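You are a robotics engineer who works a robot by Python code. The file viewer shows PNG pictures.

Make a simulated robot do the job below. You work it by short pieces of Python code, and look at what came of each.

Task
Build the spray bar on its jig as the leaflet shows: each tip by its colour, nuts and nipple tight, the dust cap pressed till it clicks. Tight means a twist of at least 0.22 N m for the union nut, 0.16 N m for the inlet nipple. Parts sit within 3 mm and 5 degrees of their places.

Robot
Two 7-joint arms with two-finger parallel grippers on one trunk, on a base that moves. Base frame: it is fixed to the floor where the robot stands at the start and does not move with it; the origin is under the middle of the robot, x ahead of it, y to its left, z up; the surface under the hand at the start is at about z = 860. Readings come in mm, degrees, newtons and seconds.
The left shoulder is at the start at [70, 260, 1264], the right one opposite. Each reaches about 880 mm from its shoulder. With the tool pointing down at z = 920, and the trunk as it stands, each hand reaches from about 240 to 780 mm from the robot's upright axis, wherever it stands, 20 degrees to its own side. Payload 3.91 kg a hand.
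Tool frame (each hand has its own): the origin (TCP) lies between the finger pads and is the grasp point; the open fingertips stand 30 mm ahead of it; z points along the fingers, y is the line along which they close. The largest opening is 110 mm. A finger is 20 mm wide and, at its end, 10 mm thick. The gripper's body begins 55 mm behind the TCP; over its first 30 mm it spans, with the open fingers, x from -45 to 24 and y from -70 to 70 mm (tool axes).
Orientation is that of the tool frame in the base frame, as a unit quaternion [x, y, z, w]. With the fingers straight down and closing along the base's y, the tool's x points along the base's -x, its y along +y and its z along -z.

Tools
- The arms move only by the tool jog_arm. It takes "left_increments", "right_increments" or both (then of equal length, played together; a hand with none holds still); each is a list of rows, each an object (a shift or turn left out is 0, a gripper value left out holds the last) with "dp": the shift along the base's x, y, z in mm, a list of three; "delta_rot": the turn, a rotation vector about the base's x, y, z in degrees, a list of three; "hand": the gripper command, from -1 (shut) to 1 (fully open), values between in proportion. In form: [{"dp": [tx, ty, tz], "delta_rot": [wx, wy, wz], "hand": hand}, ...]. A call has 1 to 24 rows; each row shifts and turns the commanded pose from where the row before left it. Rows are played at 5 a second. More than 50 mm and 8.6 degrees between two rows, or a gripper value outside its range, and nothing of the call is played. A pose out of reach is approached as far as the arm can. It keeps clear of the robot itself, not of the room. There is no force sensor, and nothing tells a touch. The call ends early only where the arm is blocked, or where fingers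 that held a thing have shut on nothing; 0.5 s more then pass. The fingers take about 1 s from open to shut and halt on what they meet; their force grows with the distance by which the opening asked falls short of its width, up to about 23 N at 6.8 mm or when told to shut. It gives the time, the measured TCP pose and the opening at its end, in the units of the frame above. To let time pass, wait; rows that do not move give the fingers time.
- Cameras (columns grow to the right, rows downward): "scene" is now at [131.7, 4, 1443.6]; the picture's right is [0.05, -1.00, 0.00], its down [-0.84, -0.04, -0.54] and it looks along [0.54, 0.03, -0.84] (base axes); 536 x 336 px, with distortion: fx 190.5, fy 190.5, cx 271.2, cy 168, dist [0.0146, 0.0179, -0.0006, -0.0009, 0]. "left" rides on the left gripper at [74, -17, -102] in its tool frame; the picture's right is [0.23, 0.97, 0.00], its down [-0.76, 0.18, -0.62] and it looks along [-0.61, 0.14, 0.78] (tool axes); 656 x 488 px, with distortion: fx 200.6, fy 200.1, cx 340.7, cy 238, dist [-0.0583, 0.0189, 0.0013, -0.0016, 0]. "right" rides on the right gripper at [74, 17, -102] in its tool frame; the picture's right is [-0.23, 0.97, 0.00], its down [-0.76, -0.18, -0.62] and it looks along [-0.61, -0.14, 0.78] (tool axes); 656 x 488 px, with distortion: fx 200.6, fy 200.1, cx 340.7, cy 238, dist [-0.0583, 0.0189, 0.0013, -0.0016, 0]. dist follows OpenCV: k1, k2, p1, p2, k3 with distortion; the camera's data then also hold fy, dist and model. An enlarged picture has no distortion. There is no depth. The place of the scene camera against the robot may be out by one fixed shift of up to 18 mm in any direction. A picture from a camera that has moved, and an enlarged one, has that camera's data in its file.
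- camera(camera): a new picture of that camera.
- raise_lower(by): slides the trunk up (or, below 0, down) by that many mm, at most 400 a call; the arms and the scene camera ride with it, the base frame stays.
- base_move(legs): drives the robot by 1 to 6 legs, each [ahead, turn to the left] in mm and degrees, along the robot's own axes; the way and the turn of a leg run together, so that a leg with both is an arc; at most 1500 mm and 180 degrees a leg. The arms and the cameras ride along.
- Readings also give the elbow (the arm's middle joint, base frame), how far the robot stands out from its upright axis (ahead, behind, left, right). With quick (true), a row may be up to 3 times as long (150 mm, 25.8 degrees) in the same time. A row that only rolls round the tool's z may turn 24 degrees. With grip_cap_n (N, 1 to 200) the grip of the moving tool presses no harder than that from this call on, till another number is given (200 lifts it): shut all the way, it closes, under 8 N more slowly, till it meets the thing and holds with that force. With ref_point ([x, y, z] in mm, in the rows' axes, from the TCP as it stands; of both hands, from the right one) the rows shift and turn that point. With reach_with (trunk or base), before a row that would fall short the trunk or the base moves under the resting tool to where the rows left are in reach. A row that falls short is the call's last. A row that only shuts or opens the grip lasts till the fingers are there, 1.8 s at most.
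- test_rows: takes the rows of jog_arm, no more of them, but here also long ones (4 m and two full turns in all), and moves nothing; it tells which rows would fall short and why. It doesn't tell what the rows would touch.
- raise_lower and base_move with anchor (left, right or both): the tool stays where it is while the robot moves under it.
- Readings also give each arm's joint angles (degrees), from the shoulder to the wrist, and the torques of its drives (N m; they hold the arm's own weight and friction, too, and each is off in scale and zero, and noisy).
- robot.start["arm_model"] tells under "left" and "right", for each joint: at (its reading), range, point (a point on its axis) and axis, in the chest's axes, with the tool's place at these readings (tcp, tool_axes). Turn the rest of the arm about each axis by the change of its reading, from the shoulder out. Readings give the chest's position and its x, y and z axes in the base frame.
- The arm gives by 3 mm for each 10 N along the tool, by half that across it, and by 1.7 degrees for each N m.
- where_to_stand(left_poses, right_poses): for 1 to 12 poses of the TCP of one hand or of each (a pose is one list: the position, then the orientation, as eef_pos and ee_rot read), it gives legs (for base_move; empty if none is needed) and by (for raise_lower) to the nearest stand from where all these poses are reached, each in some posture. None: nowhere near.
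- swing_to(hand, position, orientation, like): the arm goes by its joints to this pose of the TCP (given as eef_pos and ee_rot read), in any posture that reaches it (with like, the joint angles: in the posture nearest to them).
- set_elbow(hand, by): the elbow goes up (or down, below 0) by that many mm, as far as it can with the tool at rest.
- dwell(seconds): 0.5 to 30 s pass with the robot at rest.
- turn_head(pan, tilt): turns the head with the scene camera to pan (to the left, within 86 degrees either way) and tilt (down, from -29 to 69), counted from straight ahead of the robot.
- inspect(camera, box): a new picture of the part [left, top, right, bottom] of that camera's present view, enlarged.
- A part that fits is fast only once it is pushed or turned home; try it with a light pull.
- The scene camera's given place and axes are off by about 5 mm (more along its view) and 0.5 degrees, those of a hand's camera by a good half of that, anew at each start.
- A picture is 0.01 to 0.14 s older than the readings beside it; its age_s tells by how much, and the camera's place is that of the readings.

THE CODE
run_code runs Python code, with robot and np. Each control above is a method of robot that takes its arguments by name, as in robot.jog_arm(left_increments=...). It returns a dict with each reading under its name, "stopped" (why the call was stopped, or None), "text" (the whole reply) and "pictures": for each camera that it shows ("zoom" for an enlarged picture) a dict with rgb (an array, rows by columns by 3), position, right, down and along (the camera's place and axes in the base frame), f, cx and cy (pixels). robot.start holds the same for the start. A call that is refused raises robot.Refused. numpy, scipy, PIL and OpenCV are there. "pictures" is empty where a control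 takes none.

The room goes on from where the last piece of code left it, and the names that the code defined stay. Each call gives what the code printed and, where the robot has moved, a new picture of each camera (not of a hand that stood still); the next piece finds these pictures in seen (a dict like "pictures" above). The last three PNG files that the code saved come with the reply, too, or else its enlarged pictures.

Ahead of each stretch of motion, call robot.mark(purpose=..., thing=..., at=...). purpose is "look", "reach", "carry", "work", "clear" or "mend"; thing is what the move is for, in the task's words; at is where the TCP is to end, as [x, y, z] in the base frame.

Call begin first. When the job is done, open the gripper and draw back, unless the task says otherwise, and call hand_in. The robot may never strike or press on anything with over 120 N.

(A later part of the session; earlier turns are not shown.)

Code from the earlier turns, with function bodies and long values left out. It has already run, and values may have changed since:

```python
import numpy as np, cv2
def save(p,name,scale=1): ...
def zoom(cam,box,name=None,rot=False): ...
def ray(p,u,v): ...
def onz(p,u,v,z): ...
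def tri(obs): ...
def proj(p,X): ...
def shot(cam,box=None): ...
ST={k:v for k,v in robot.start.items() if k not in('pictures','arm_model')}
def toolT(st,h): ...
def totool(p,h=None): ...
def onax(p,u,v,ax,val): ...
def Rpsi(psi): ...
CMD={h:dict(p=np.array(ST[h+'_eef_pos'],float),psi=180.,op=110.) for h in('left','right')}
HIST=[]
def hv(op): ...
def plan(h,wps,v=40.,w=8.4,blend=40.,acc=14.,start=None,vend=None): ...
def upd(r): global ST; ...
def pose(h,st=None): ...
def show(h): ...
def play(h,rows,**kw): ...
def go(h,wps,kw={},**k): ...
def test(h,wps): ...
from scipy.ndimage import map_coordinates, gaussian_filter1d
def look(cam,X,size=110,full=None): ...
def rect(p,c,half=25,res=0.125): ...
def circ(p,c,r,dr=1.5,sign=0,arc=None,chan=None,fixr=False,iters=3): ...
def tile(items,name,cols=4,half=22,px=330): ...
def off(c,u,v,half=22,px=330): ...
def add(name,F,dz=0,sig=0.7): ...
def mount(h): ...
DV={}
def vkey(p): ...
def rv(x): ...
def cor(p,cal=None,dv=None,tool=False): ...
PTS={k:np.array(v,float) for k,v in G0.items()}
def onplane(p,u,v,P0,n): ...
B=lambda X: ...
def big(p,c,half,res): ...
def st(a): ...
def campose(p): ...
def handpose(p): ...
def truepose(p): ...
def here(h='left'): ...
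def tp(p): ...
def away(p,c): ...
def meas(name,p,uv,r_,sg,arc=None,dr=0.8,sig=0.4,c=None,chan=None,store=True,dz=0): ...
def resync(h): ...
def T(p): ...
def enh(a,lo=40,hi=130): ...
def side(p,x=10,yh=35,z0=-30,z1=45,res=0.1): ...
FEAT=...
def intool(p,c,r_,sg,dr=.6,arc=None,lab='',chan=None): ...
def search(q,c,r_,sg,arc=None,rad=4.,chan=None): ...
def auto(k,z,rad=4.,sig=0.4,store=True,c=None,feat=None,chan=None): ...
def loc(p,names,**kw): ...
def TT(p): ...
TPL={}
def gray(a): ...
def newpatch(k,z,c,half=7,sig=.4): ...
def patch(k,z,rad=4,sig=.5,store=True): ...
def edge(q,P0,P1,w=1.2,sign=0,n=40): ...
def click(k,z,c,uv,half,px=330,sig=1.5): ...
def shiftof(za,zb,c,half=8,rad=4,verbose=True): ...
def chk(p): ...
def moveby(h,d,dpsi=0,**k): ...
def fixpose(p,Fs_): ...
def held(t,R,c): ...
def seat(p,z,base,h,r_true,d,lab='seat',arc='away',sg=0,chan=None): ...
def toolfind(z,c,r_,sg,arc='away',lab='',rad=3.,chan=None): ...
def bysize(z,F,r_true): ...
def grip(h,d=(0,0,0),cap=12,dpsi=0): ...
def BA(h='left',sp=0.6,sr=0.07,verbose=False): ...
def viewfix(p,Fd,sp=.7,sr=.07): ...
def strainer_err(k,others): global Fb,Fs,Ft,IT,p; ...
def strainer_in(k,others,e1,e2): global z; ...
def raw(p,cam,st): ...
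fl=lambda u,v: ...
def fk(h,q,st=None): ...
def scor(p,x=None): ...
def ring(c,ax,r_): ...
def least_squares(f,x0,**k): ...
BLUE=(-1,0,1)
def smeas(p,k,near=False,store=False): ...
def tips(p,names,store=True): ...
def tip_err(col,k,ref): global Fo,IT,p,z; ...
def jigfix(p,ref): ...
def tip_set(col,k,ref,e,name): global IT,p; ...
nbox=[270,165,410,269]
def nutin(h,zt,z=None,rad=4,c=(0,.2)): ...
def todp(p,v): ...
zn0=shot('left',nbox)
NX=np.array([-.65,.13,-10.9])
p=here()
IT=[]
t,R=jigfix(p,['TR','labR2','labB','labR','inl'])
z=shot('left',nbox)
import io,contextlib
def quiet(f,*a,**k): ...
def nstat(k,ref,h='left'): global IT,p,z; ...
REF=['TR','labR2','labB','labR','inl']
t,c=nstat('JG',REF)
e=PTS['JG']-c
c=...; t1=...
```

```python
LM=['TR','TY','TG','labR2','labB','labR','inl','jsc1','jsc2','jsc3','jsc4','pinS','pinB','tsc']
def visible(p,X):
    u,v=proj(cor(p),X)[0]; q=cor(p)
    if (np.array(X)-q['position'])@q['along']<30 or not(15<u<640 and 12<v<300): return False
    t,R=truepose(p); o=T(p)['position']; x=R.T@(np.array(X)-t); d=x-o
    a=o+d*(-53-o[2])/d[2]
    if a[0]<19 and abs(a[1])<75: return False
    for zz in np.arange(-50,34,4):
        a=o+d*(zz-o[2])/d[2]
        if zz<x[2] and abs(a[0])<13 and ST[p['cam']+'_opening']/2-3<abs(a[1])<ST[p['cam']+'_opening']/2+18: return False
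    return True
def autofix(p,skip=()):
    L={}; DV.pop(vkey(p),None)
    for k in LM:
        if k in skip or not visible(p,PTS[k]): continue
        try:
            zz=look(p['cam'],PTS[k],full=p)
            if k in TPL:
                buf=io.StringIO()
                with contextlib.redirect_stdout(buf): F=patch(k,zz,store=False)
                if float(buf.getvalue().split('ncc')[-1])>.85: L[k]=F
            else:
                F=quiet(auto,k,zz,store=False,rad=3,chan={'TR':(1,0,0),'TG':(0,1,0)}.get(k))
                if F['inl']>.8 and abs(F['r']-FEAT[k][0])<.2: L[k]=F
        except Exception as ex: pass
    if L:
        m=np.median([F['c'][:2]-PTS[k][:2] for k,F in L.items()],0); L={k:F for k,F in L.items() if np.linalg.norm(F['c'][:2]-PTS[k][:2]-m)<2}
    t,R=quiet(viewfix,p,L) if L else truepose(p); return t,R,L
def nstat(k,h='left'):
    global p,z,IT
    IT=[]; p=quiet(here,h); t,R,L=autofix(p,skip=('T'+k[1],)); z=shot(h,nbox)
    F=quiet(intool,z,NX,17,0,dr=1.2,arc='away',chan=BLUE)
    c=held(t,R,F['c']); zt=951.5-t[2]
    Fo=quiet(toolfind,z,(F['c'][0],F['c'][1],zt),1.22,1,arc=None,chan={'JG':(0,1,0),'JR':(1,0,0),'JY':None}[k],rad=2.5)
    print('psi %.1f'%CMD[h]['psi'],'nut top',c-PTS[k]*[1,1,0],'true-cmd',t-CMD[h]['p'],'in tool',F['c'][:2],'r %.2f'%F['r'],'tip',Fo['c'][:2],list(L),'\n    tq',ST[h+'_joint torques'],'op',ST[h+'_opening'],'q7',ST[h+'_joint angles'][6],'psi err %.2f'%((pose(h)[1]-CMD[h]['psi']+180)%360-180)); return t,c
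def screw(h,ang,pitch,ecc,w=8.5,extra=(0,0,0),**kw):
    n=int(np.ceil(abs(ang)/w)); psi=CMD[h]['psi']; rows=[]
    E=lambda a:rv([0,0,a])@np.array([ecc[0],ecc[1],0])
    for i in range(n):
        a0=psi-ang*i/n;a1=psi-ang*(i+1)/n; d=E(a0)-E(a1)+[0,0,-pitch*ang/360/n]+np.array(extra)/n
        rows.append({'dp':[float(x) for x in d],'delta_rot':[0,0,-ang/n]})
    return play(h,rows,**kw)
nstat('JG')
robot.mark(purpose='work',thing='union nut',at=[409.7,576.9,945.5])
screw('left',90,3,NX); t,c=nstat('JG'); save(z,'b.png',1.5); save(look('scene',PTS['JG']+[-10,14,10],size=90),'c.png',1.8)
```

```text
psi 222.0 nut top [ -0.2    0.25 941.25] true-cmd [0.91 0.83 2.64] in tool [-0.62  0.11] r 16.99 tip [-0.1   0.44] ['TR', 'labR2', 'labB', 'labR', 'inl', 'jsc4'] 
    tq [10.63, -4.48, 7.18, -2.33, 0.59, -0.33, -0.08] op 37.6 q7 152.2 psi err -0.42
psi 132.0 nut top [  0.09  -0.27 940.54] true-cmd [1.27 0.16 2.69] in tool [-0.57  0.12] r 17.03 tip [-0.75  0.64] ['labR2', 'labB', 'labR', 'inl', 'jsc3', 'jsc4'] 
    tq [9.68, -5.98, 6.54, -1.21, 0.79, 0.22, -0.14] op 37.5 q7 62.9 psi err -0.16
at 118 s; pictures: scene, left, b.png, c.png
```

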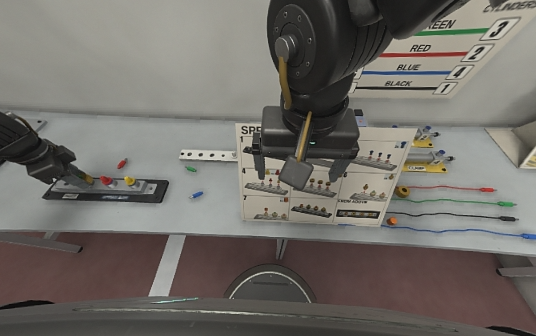

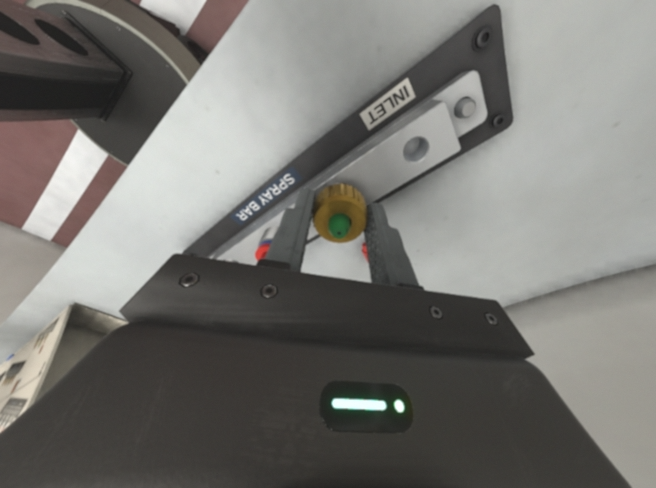

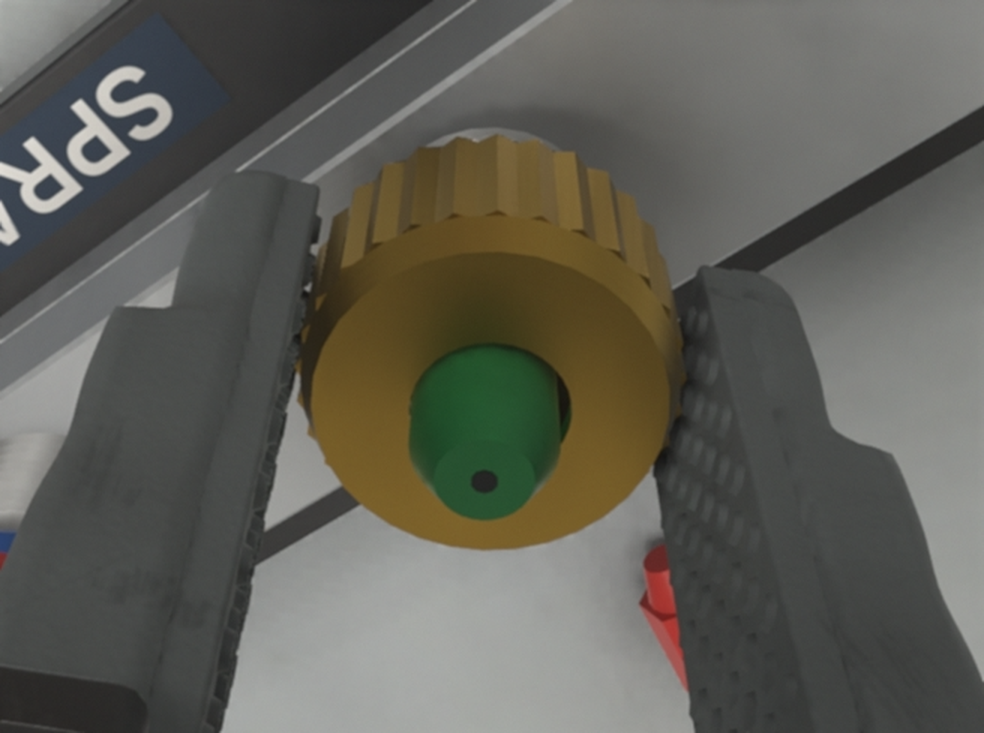

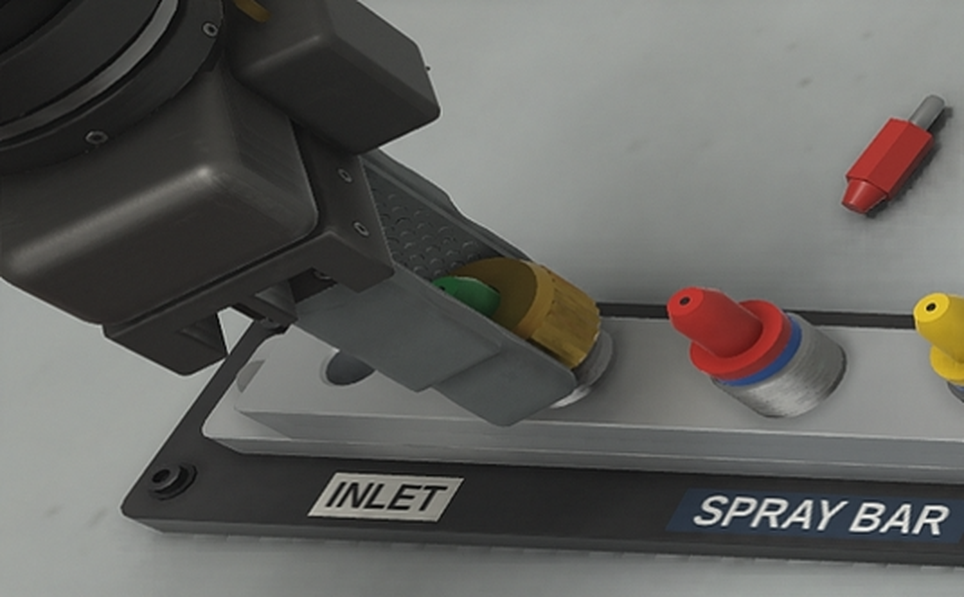

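```python
ZP=[look('left',PTS['JP'],full=p)]
def knurl(z,c=None):
    c=NX if c is None else c
    q=TT(z); th=np.radians(np.arange(-35,60,.25))*(1 if z['cam']=='left' else -1); zs=np.arange(c[2]-17,c[2]-6,.5)
    X=np.stack([c[0]+19*np.cos(th)[None]+0*zs[:,None],c[1]+19*np.sin(th)[None]+0*zs[:,None],zs[:,None]+0*th[None]],-1); uv=proj(q,X.reshape(-1,3))
    return np.stack([map_coordinates(q['rgb'][...,k].astype(float),[uv[:,1],uv[:,0]],order=1).reshape(X.shape[:2]) for k in range(3)],-1)
KN=[knurl(zn0),knurl(z)]
def showkn(name='a.png'):
    save(cv2.resize(np.vstack([np.vstack([np.clip((k-k.mean())/k.mean(2).std()*35+128,0,255),np.zeros((2,)+k.shape[1:])]) for k in KN[-10:]]).astype(np.uint8),None,fx=2.5,fy=2),name)
for a in(115,115):
    screw('left',a,3,NX); t,c=nstat('JG'); KN.append(knurl(z))
    if ST['left_joint torques'][6]<-.3: break
showkn(); save(z,'b.png',1.5); save(look('scene',PTS['JG']+[-10,14,10],size=90),'c.png',1.8)
```

```text
psi 17.0 nut top [ -0.45  -0.19 939.52] true-cmd [0.64 0.34 2.63] in tool [-0.65  0.07] r 17.05 tip [-0.57 -0.16] ['TR', 'jsc1', 'jsc3', 'jsc4', 'pinB'] 
    tq [10.54, -5.31, 6.47, -1.69, 0.77, -0.13, -0.14] op 37.6 q7 -51.9 psi err -0.09
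psi -98.0 nut top [ -0.2    0.58 938.62] true-cmd [0.94 0.81 2.69] in tool [-0.9   0.03] r 17.10 tip [0.07 0.06] ['TR', 'labR2', 'labB', 'labR'] 
    tq [9.46, -4.92, 5.61, -1.28, 0.62, -0.13, -0.15] op 37.4 q7 -166.5 psi err 0.14
at 125 s; pictures: scene, left, a.png, b.png, c.png
```

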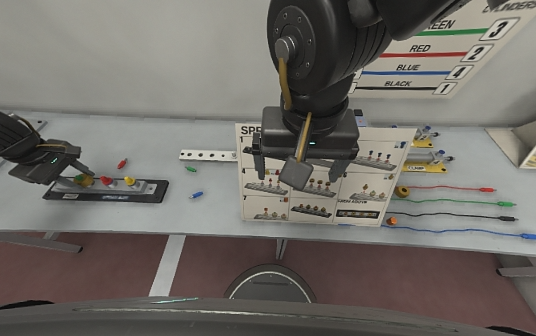

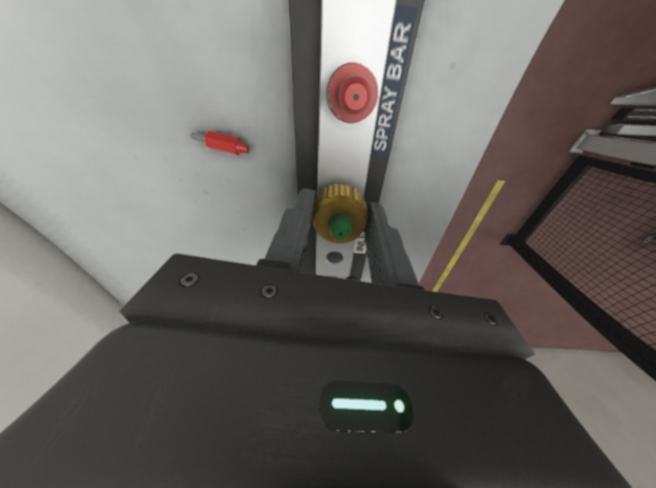

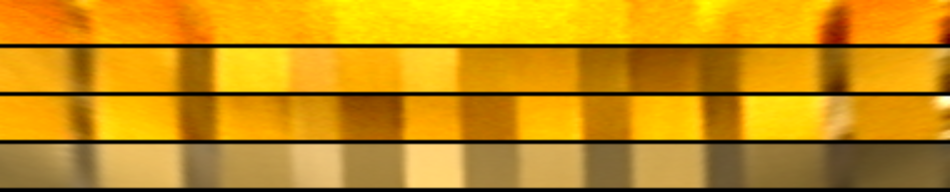

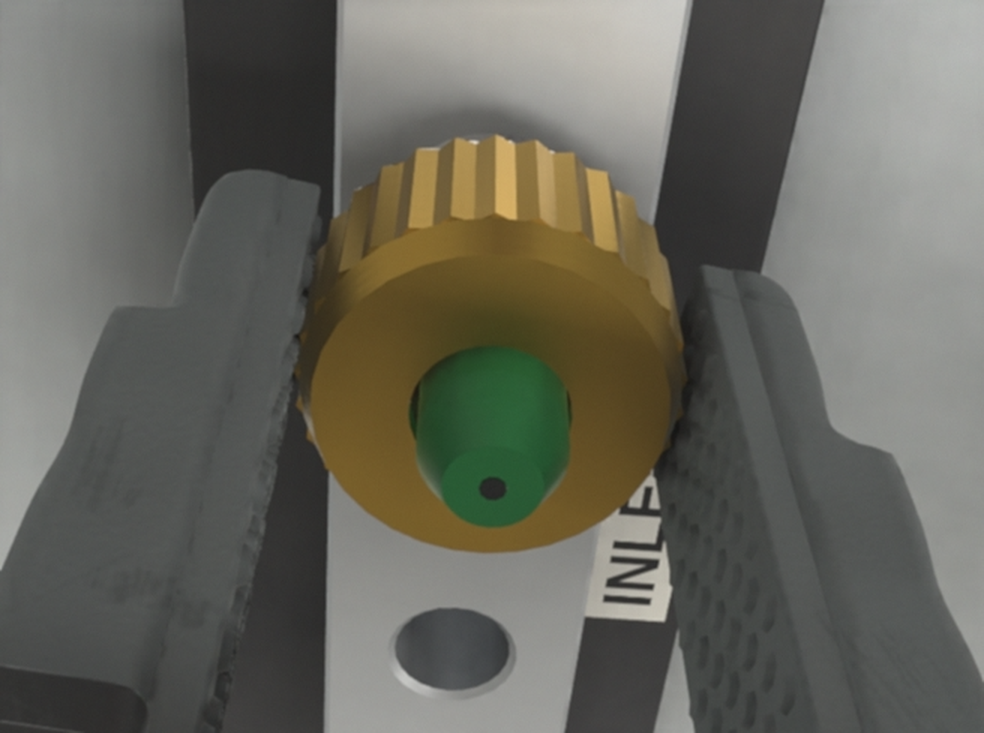

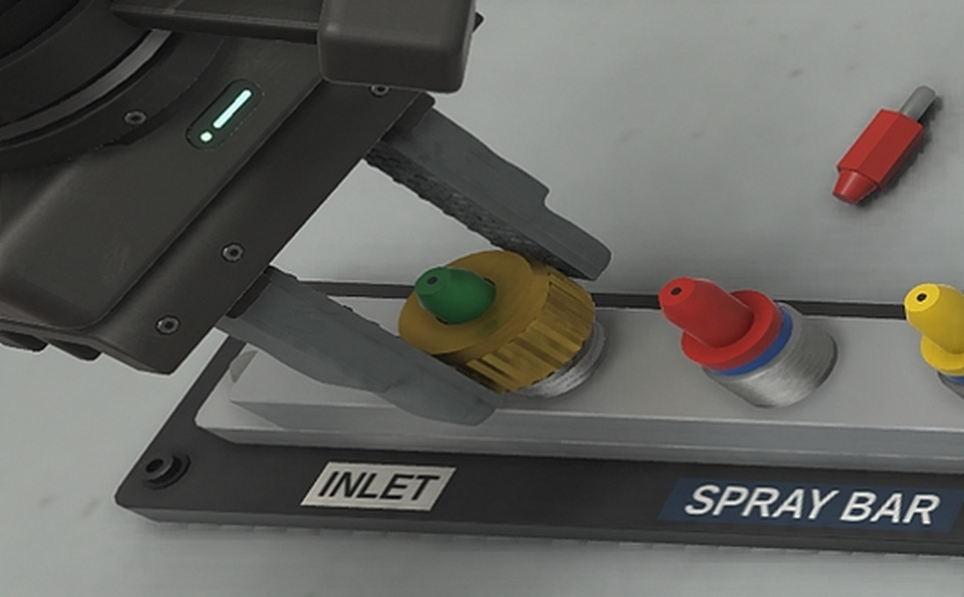

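```python
def rollrows(ang,w=23.5):
    n=1
    while True:
        k=np.arange(n); prof=np.minimum(w,np.minimum((k+1)*10,(n-k)*10.))
        if prof.sum()>=abs(ang): break
        n+=1
    return [{'delta_rot':[0,0,float(a)]} for a in prof*ang/prof.sum()]
def rewind(k,ang,h='left',cap=12,op=50):
    global NX,p,z
    play(h,[{'hand':hv(op)}]+rollrows(ang))
    z=shot(h,nbox); p=quiet(here,h); F=quiet(toolfind,z,(0,.1,-10),17,1,arc='away',chan=BLUE,rad=3.5); X=bysize(z,F,17.0); t,R,L=autofix(p,skip=('T'+k[1],))
    e=PTS[k]-held(t,R,(0,NY[h],-11)); print('open: nut in tool',X,'nut top',held(t,R,X)-PTS[k]*[1,1,0],'axis err',e[:2])
    d=np.r_[e[:2]*.8,0] if np.linalg.norm(e[:2])>.9 else np.zeros(3)
    grip(h,d,cap=cap)
    z=shot(h,nbox); F=quiet(toolfind,z,X,17,1,arc='away',chan=BLUE,rad=2.5); NX=F['c']; print('NX',NX,F['r']); KN.append(knurl(z))
NY={'left':.13}
rewind('JG',325)
def screw(h,ang,pitch,ecc,w=8.5,extra=(0,0,0),**kw):
    st=[r['delta_rot'][2] for r in rollrows(ang,w)]; psi=CMD[h]['psi']; rows=[]
    E=lambda a:rv([0,0,a])@np.array([ecc[0],ecc[1],0])
    for a in st:
        d=E(psi)-E(psi-a)+[0,0,-pitch*a/360]+np.array(extra)*a/ang; psi-=a
        rows.append({'dp':[float(x) for x in d],'delta_rot':[0,0,-a]})
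    return play(h,rows,**kw)
try:
    screw('left',110,3,NX,w=14); WS=14
except robot.Refused as ex:
    print(ex); WS=8.5; screw('left',110,3,NX)
t,c=nstat('JG'); KN.append(knurl(z)); showkn()
```

```text
open: nut in tool [-0.68 -0.17 -6.96] nut top [ -0.07   0.28 939.24] axis err [0.31 0.41]
gripped 37.3 [12.06, 0.07, 7.92, -1.01, 0.37, 0.06, -0.1]
NX [-0.54  0.08 -6.96] 17.015689177759278
psi 117.0 nut top [  0.33  -0.63 938.71] true-cmd [ 1.33  0.1  -0.25] in tool [-0.46  0.12] r 16.99 tip [-0.69  0.61] ['labR2', 'labB', 'labR', 'inl', 'jsc3'] 
    tq [11.88, -3.25, 8.36, -1.56, 0.41, 0.15, -0.11] op 37.3 q7 46.9 psi err 0.07
at 132 s; pictures: scene, left, a.png
```

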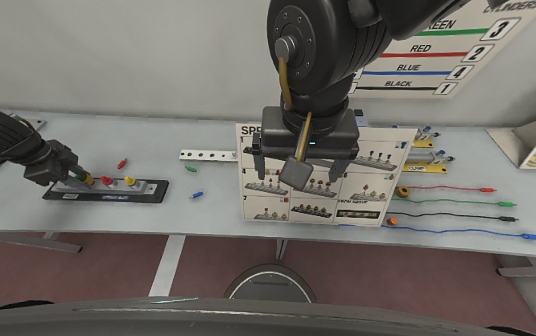

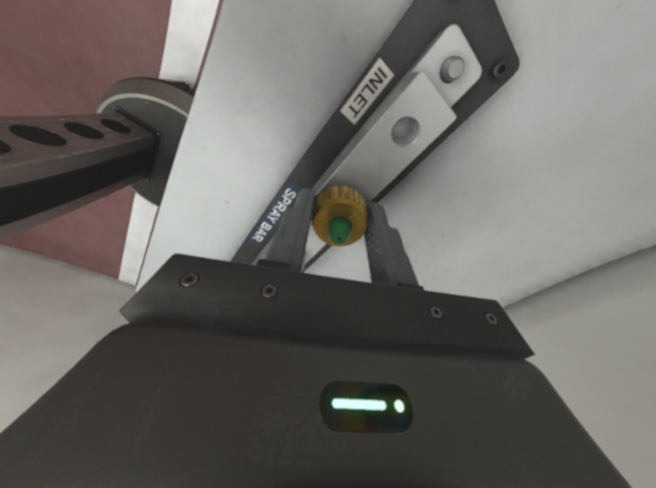

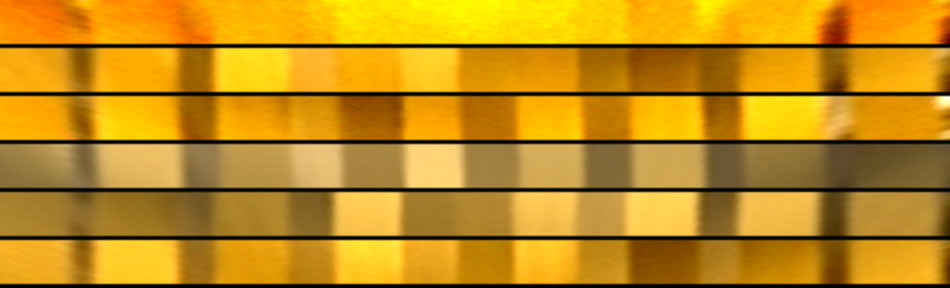

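```python
ZP.append(look('left',PTS['JP'],full=p))
for a in(105,110):
    screw('left',a,3,NX,w=WS,extra=(0,0,-.3)); t,c=nstat('JG'); KN.append(knurl(z))
    if ST['left_joint torques'][6]<-.3: break
showkn(); save(z,'b.png',1.5); save(look('scene',PTS['JG']+[-10,14,10],size=90),'c.png',1.8)
```

```text
psi 12.0 nut top [ -0.16  -0.14 937.85] true-cmd [0.68 0.62 0.06] in tool [-0.48  0.1 ] r 16.99 tip [-0.45 -0.27] ['TR', 'TY', 'jsc1', 'jsc3', 'jsc4', 'pinB'] 
    tq [10.51, -3.44, 6.21, -2.13, -0.55, -0.05, -0.09] op 37.3 q7 -57.8 psi err -0.41
psi -98.0 nut top [ -0.1    0.18 937.41] true-cmd [0.73 1.13 0.84] in tool [-0.44  0.15] r 17.01 tip [0.34 0.08] ['TR', 'labR2', 'labB', 'labR'] 
    tq [11.46, -3.94, 5.94, -2.48, -0.83, -0.55, -0.15] op 37.3 q7 -167.2 psi err -0.35
at 137 s; pictures: scene, left, a.png, b.png, c.png
```

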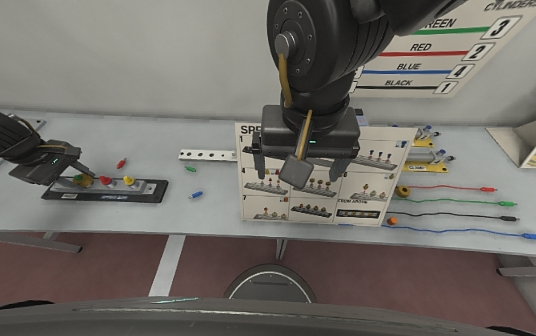

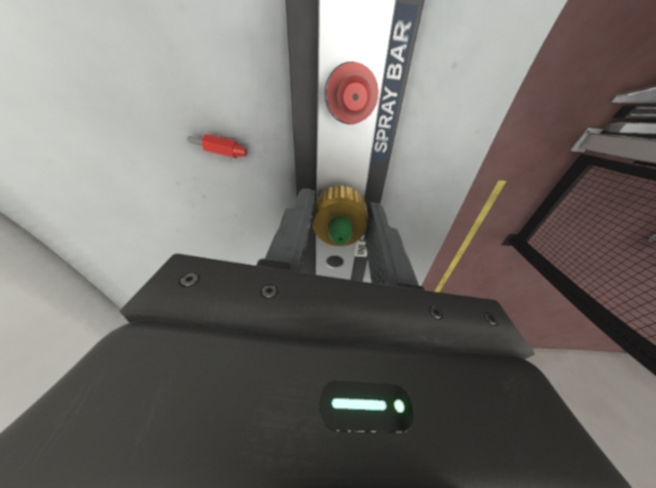

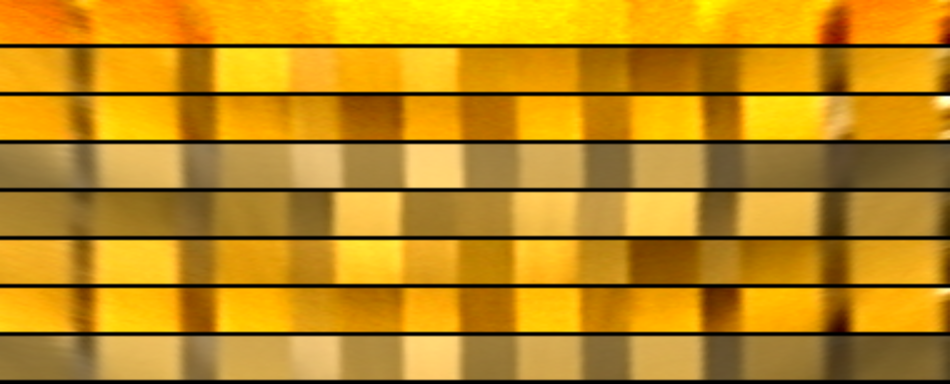

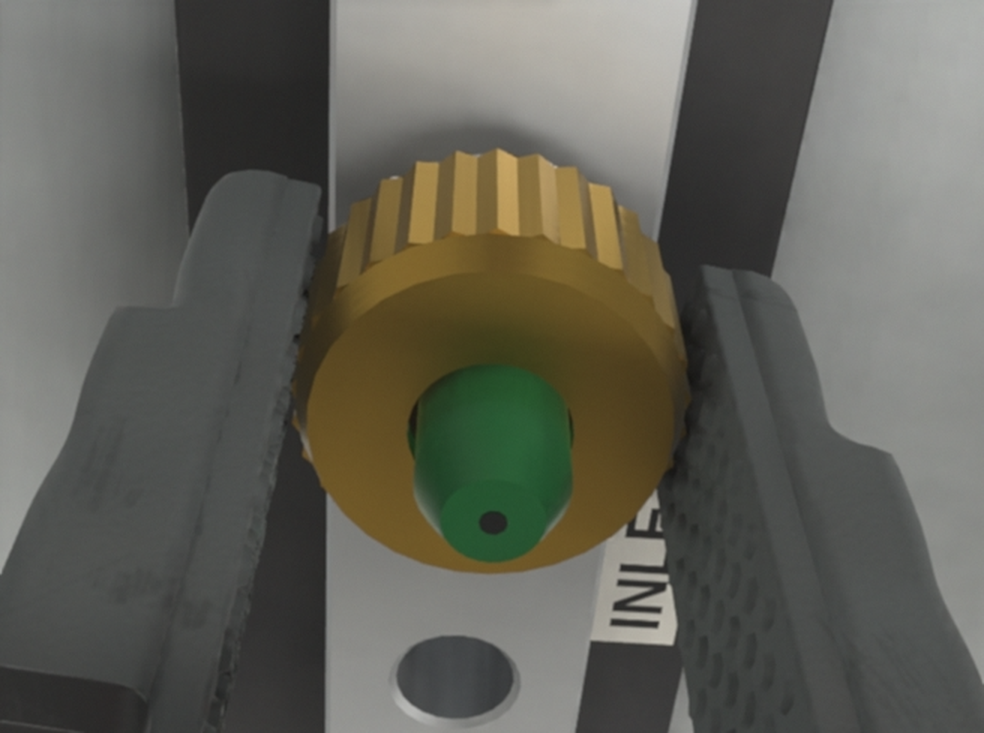

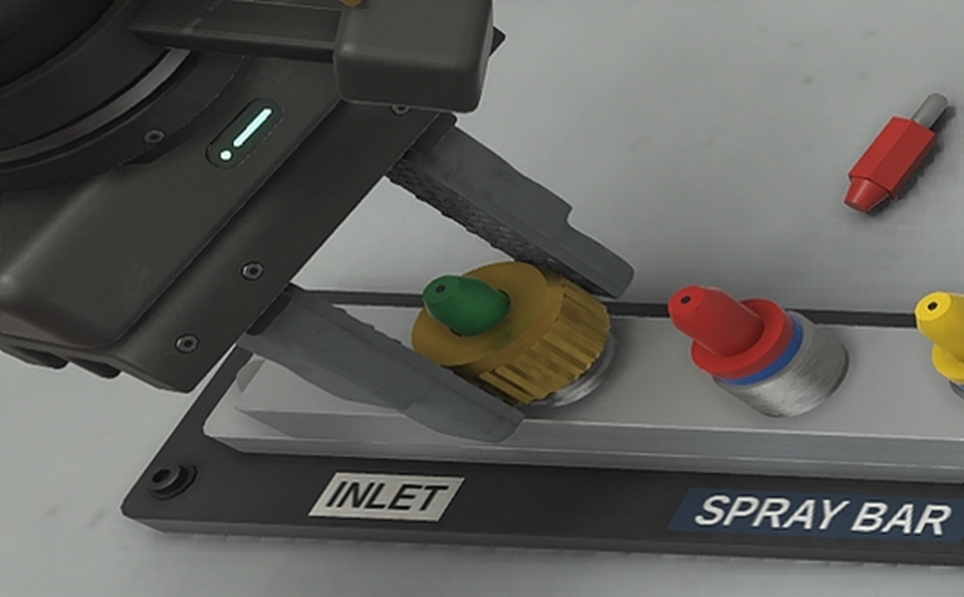

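```python
rewind('JG',325)
for a in(110,105,110):
    screw('left',a,2,NX,w=WS); t,c=nstat('JG'); KN.append(knurl(z))
    if ST['left_joint torques'][6]<-.25: break
showkn(); save(z,'b.png',1.5); save(look('scene',PTS['JG']+[-10,14,10],size=90),'c.png',1.8)
```

```text
open: nut in tool [-0.27 -0.94 -6.21] nut top [ -0.09   0.17 937.23] axis err [-0.53  0.76]
gripped 37.0 [11.48, -1.0, 7.14, -1.96, 0.17, -0.3, -0.12]
NX [-0.18  0.14 -6.21] 16.976717680793968
psi 117.0 nut top [  0.1   -0.24 937.04] true-cmd [1.41 0.38 0.33] in tool [-0.11  0.14] r 16.99 tip [-0.5   0.65] ['labR2', 'labB', 'labR', 'inl', 'jsc3'] 
    tq [11.8, -2.66, 7.94, -1.46, 0.33, 0.24, -0.17] op 37.0 q7 46.6 psi err 0.07
psi 12.0 nut top [ -0.04  -0.02 936.26] true-cmd [0.95 0.62 0.14] in tool [0.08 0.13] r 16.97 tip [ 0.01 -0.26] ['TR', 'TY', 'jsc1', 'jsc3', 'jsc4'] 
    tq [10.12, -1.3, 6.24, -1.71, -0.4, -0.15, -0.15] op 36.9 q7 -58.3 psi err -0.41
psi -98.0 nut top [ -0.25   0.01 935.44] true-cmd [ 1.17  2.04 -0.09] in tool [1.11 0.16] r 17.00 tip [2.05 0.19] ['TR', 'labR2', 'labB', 'labR'] 
    tq [10.24, -4.33, 6.12, -1.23, -0.17, 0.46, -0.08] op 36.5 q7 -167.7 psi err -0.35
at 149 s; pictures: scene, a.png, b.png, c.png
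```

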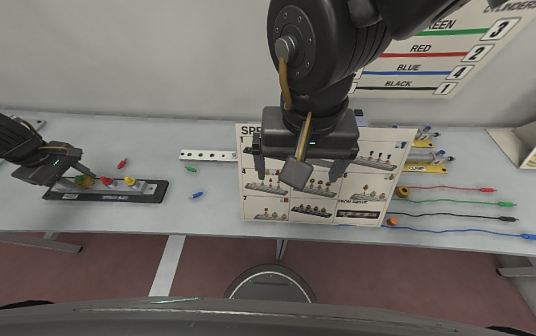

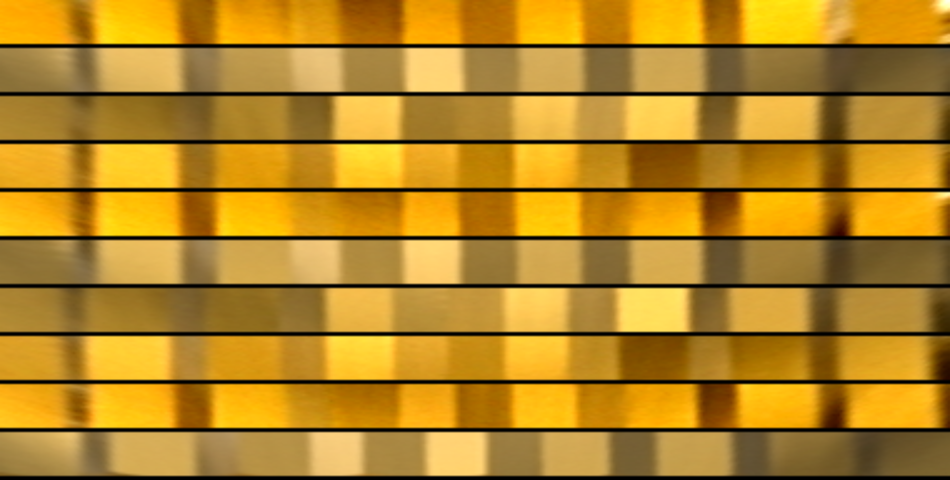

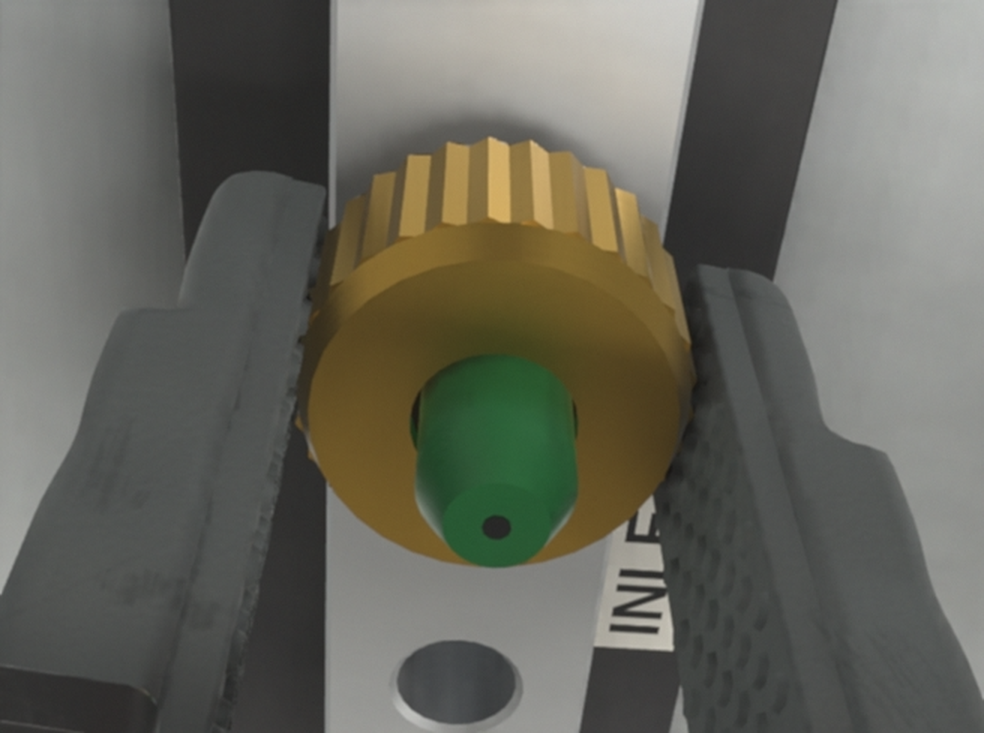

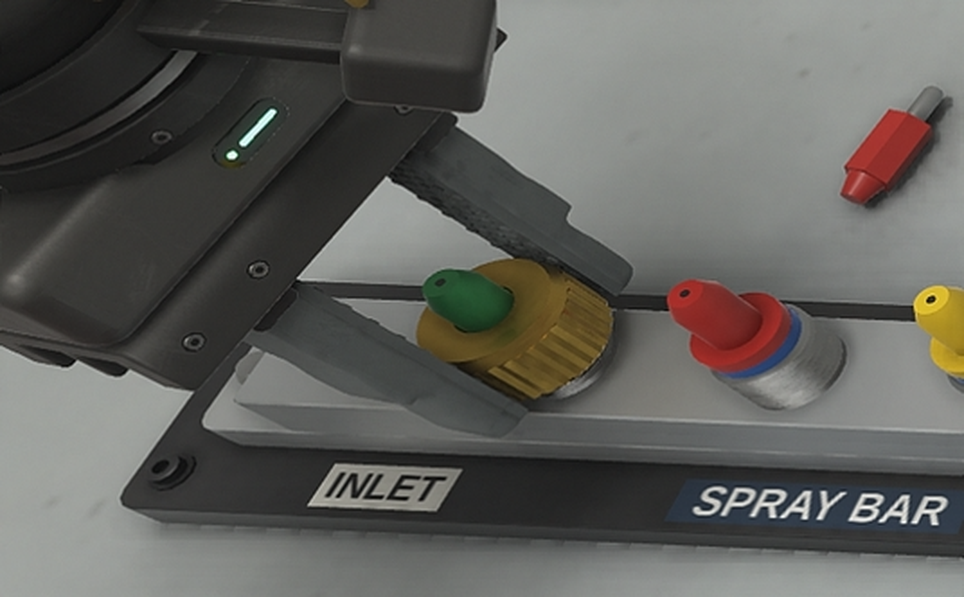

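```python
rewind('JG',240,cap=14)
for i in range(6):
    screw('left',40,2,NX,w=10); t,c=nstat('JG'); KN.append(knurl(z))
    if abs(ST['left_joint torques'][6]+.1)>.14: break
showkn(); save(z,'b.png',1.5); save(look('scene',PTS['JG']+[-10,14,10],size=90),'c.png',1.8)
```

```text
open: nut in tool [-0.04  0.23 -5.38] nut top [ -0.27  -0.66 935.78] axis err [0.24 0.56]
gripped 36.5 [11.92, -2.04, 7.83, -1.39, 0.39, 0.13, -0.16]
NX [ 0.03  0.13 -5.38] 16.991795932699898
psi 102.0 nut top [ -0.39  -0.77 935.3 ] true-cmd [ 1.13  0.17 -0.81] in tool [0.02 0.12] r 17.00 tip [-0.35  0.59] ['inl'] 
    tq [10.76, -2.74, 7.13, -0.98, 0.36, 0.02, -0.14] op 36.5 q7 31.7 psi err -0.07
psi 62.0 nut top [ -1.12  -0.44 934.97] true-cmd [ 0.45  0.42 -0.92] in tool [0.06 0.2 ] r 17.06 tip [-0.35  0.14] [] 
    tq [10.97, -2.36, 7.29, -1.03, 0.51, 0.02, -0.16] op 36.5 q7 -8.4 psi err -0.15
psi 22.0 nut top [ -0.42  -0.87 935.3 ] true-cmd [ 1.03  0.02 -0.37] in tool [0.11 0.13] r 16.98 tip [-0.3  -0.33] ['jsc1', 'jsc3', 'jsc4', 'pinB'] 
    tq [10.37, -3.04, 6.6, -1.27, -0.04, 0.28, -0.25] op 36.5 q7 -47.6 psi err 0.15
at 157 s; pictures: scene, left, a.png, b.png, c.png
```

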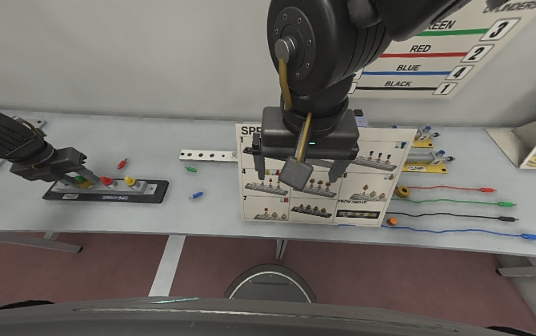

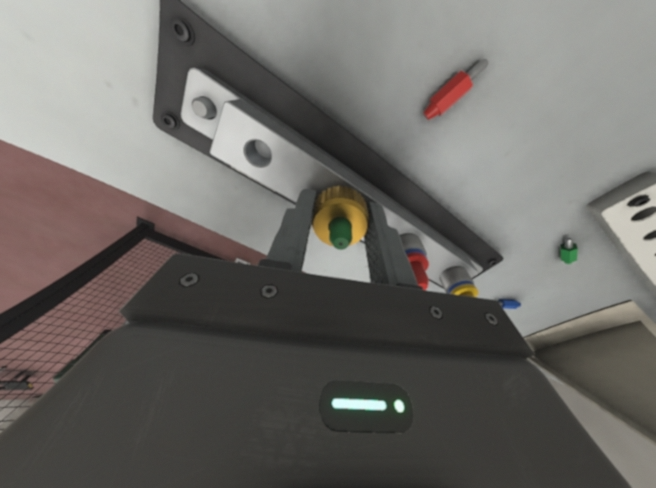

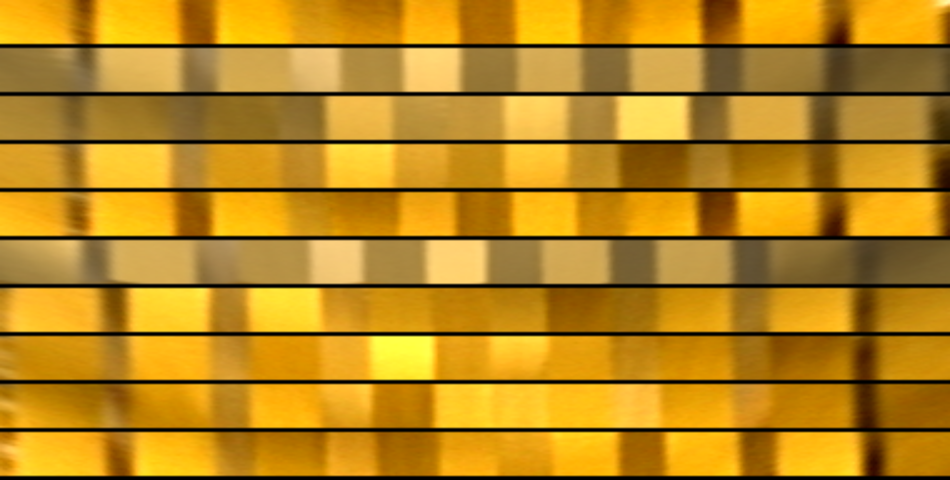

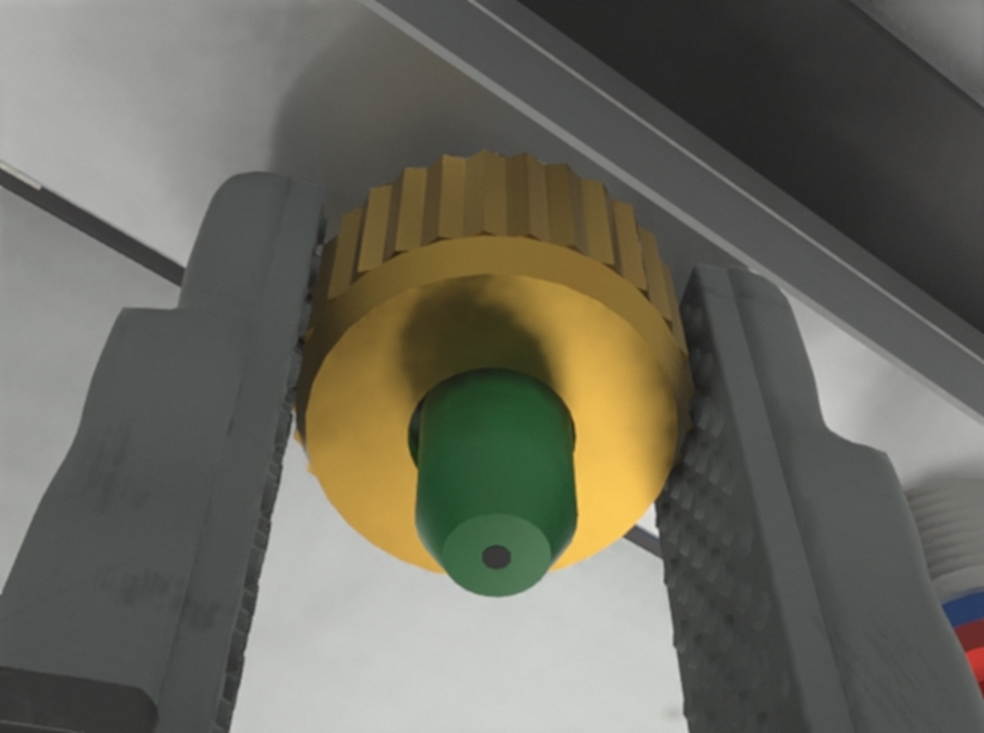

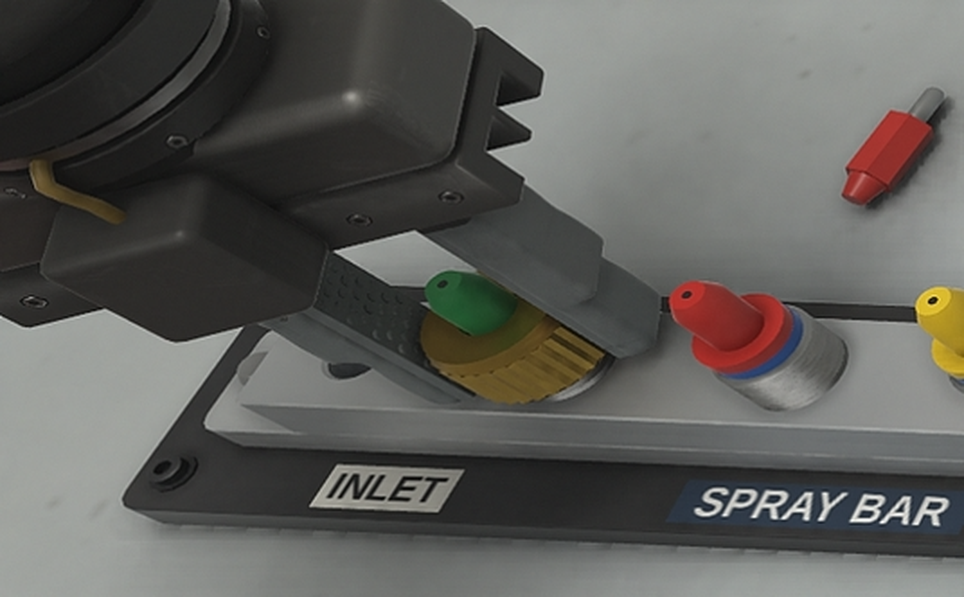

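```python
T0=np.mean([h['left_joint torques'][6] for h in HIST[:55]]); print('rest',T0,np.std([h['left_joint torques'][6] for h in HIST[:55]]))
for i in range(5):
    screw('left',10,2,NX,w=5); t,c=nstat('JG'); KN.append(knurl(z))
    if T0-ST['left_joint torques'][6]>.36: break
showkn(); save(z,'b.png',1.5)
```

```text
rest -0.0890909090909091 0.03369773271427389
psi 12.0 nut top [ -0.57  -0.36 934.66] true-cmd [-0.04  0.41 -0.96] in tool [1.02 0.09] r 17.01 tip [ 1.18 -0.37] ['TR', 'TY', 'jsc1', 'jsc3', 'jsc4', 'pinB'] 
    tq [11.33, -2.31, 6.61, -1.58, 0.24, -0.55, -0.39] op 37.0 q7 -57.7 psi err 0.29
psi 2.0 nut top [ -0.46  -0.06 934.64] true-cmd [-0.05  0.86 -0.92] in tool [1.14 0.11] r 17.00 tip [ 1.42 -0.42] ['TR', 'TY', 'jsc1', 'jsc3', 'jsc4'] 
    tq [10.93, -2.88, 6.98, -2.19, 0.16, -0.3, -0.26] op 37.6 q7 -67.7 psi err 0.29
psi -8.0 nut top [ -0.57   0.01 934.49] true-cmd [ 0.32  1.12 -1.02] in tool [0.66 0.06] r 17.06 tip [ 1.13 -0.53] ['TR', 'TY', 'jsc1', 'jsc3', 'jsc4'] 
    tq [11.25, -2.33, 7.09, -2.22, 0.11, -0.31, -0.18] op 37.5 q7 -77.9 psi err 0.20
psi -18.0 nut top [ -0.53   0.16 934.41] true-cmd [ 0.51  1.32 -1.04] in tool [0.54 0.08] r 17.12 tip [ 1.21 -0.54] ['TR', 'TY', 'jsc1', 'jsc3', 'jsc4'] 
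    tq [11.9, -2.53, 6.66, -2.23, -0.3, -0.76, -0.31] op 37.0 q7 -87.4 psi err 0.28
psi -28.0 nut top [ -0.53   0.23 934.47] true-cmd [ 0.2   1.69 -0.93] in tool [0.97 0.05] r 17.10 tip [ 1.73 -0.53] ['TR', 'TY', 'jsc3', 'jsc4'] 
    tq [11.97, -3.91, 7.43, -2.56, 0.1, -0.47, -0.33] op 37.7 q7 -97.3 psi err 0.46
at 162 s; pictures: scene, left, a.png, b.png
```

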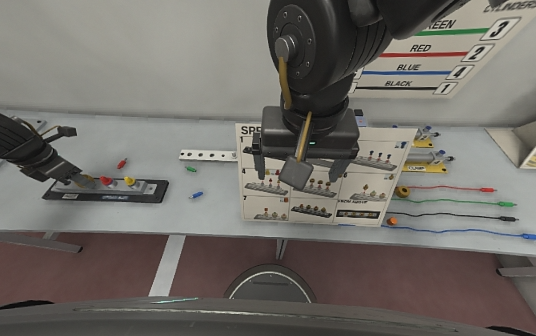

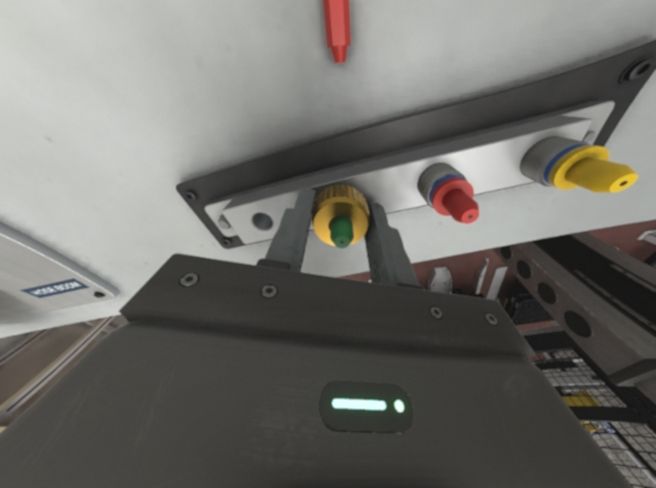

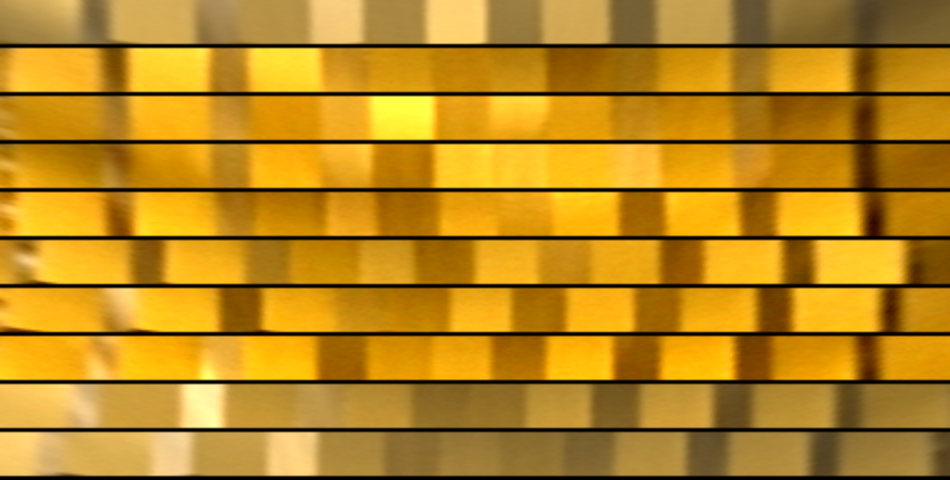

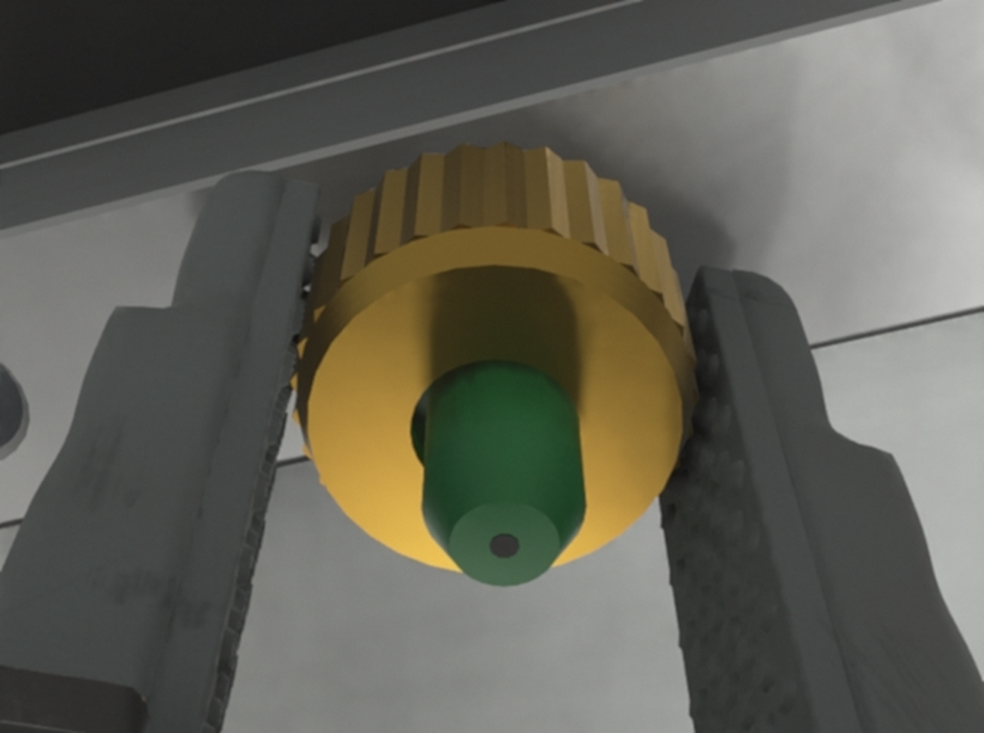

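```python
def phase(z,c):
    k=knurl(z,c).mean((0,2)); g=np.abs(gaussian_filter1d(np.log(k),1.5,order=1)); th=np.arange(-35,60,.25); m=(th>-12)&(th<40)
    a=(g[m]**.5*np.exp(2j*np.pi*th[m]/6)).sum(); return np.angle(a)/2/np.pi*6
def wphase(h='left'):
    F=quiet(toolfind,z,NX,17,1,arc='away',chan=BLUE,rad=2.5); R=truepose(p)[1]
    return (phase(z,F['c'])*(1 if h=='left' else -1)+np.degrees(np.arctan2(R[1,0],R[0,0])))%6
print('phase',wphase())
play('left',[{'hand':-1}],grip_cap_n=200)
for i in range(4):
    screw('left',7,2,NX,w=4); t,c=nstat('JG'); KN.append(knurl(z)); print('   twist %.2f'%(T0-ST['left_joint torques'][6]),'phase',wphase())
    if T0-ST['left_joint torques'][6]>.38: break
showkn(); save(z,'b.png',1.5)
```

```text
phase 0.16295751600089758
psi -35.0 nut top [ -0.39   0.23 934.54] true-cmd [ 0.78  1.53 -0.82] in tool [0.53 0.03] r 17.05 tip [ 1.35 -0.48] ['TR', 'jsc3', 'jsc4'] 
    tq [12.48, -2.99, 7.2, -1.91, 0.22, -0.56, -0.31] op 37.3 q7 -104.5 psi err 0.09
   twist 0.22 phase 5.876752891814078
psi -42.0 nut top [ -0.43   0.28 934.44] true-cmd [ 0.42  1.89 -0.88] in tool [0.96 0.07] r 17.05 tip [ 1.96 -0.38] ['TR', 'jsc3', 'jsc4'] 
    tq [10.87, -4.32, 6.78, -1.55, 0.41, 0.16, -0.16] op 36.7 q7 -111.4 psi err 0.16
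   twist 0.07 phase 5.887572234584397
psi -49.0 nut top [ -0.4    0.36 934.41] true-cmd [ 0.83  1.62 -0.87] in tool [0.45 0.14] r 17.05 tip [ 1.55 -0.31] ['TR', 'jsc3'] 
    tq [11.36, -3.97, 6.99, -2.01, -0.23, -0.24, -0.52] op 36.5 q7 -117.8 psi err 0.84
   twist 0.43 phase 4.693574598826892
at 165 s; pictures: scene, left, a.png, b.png
```

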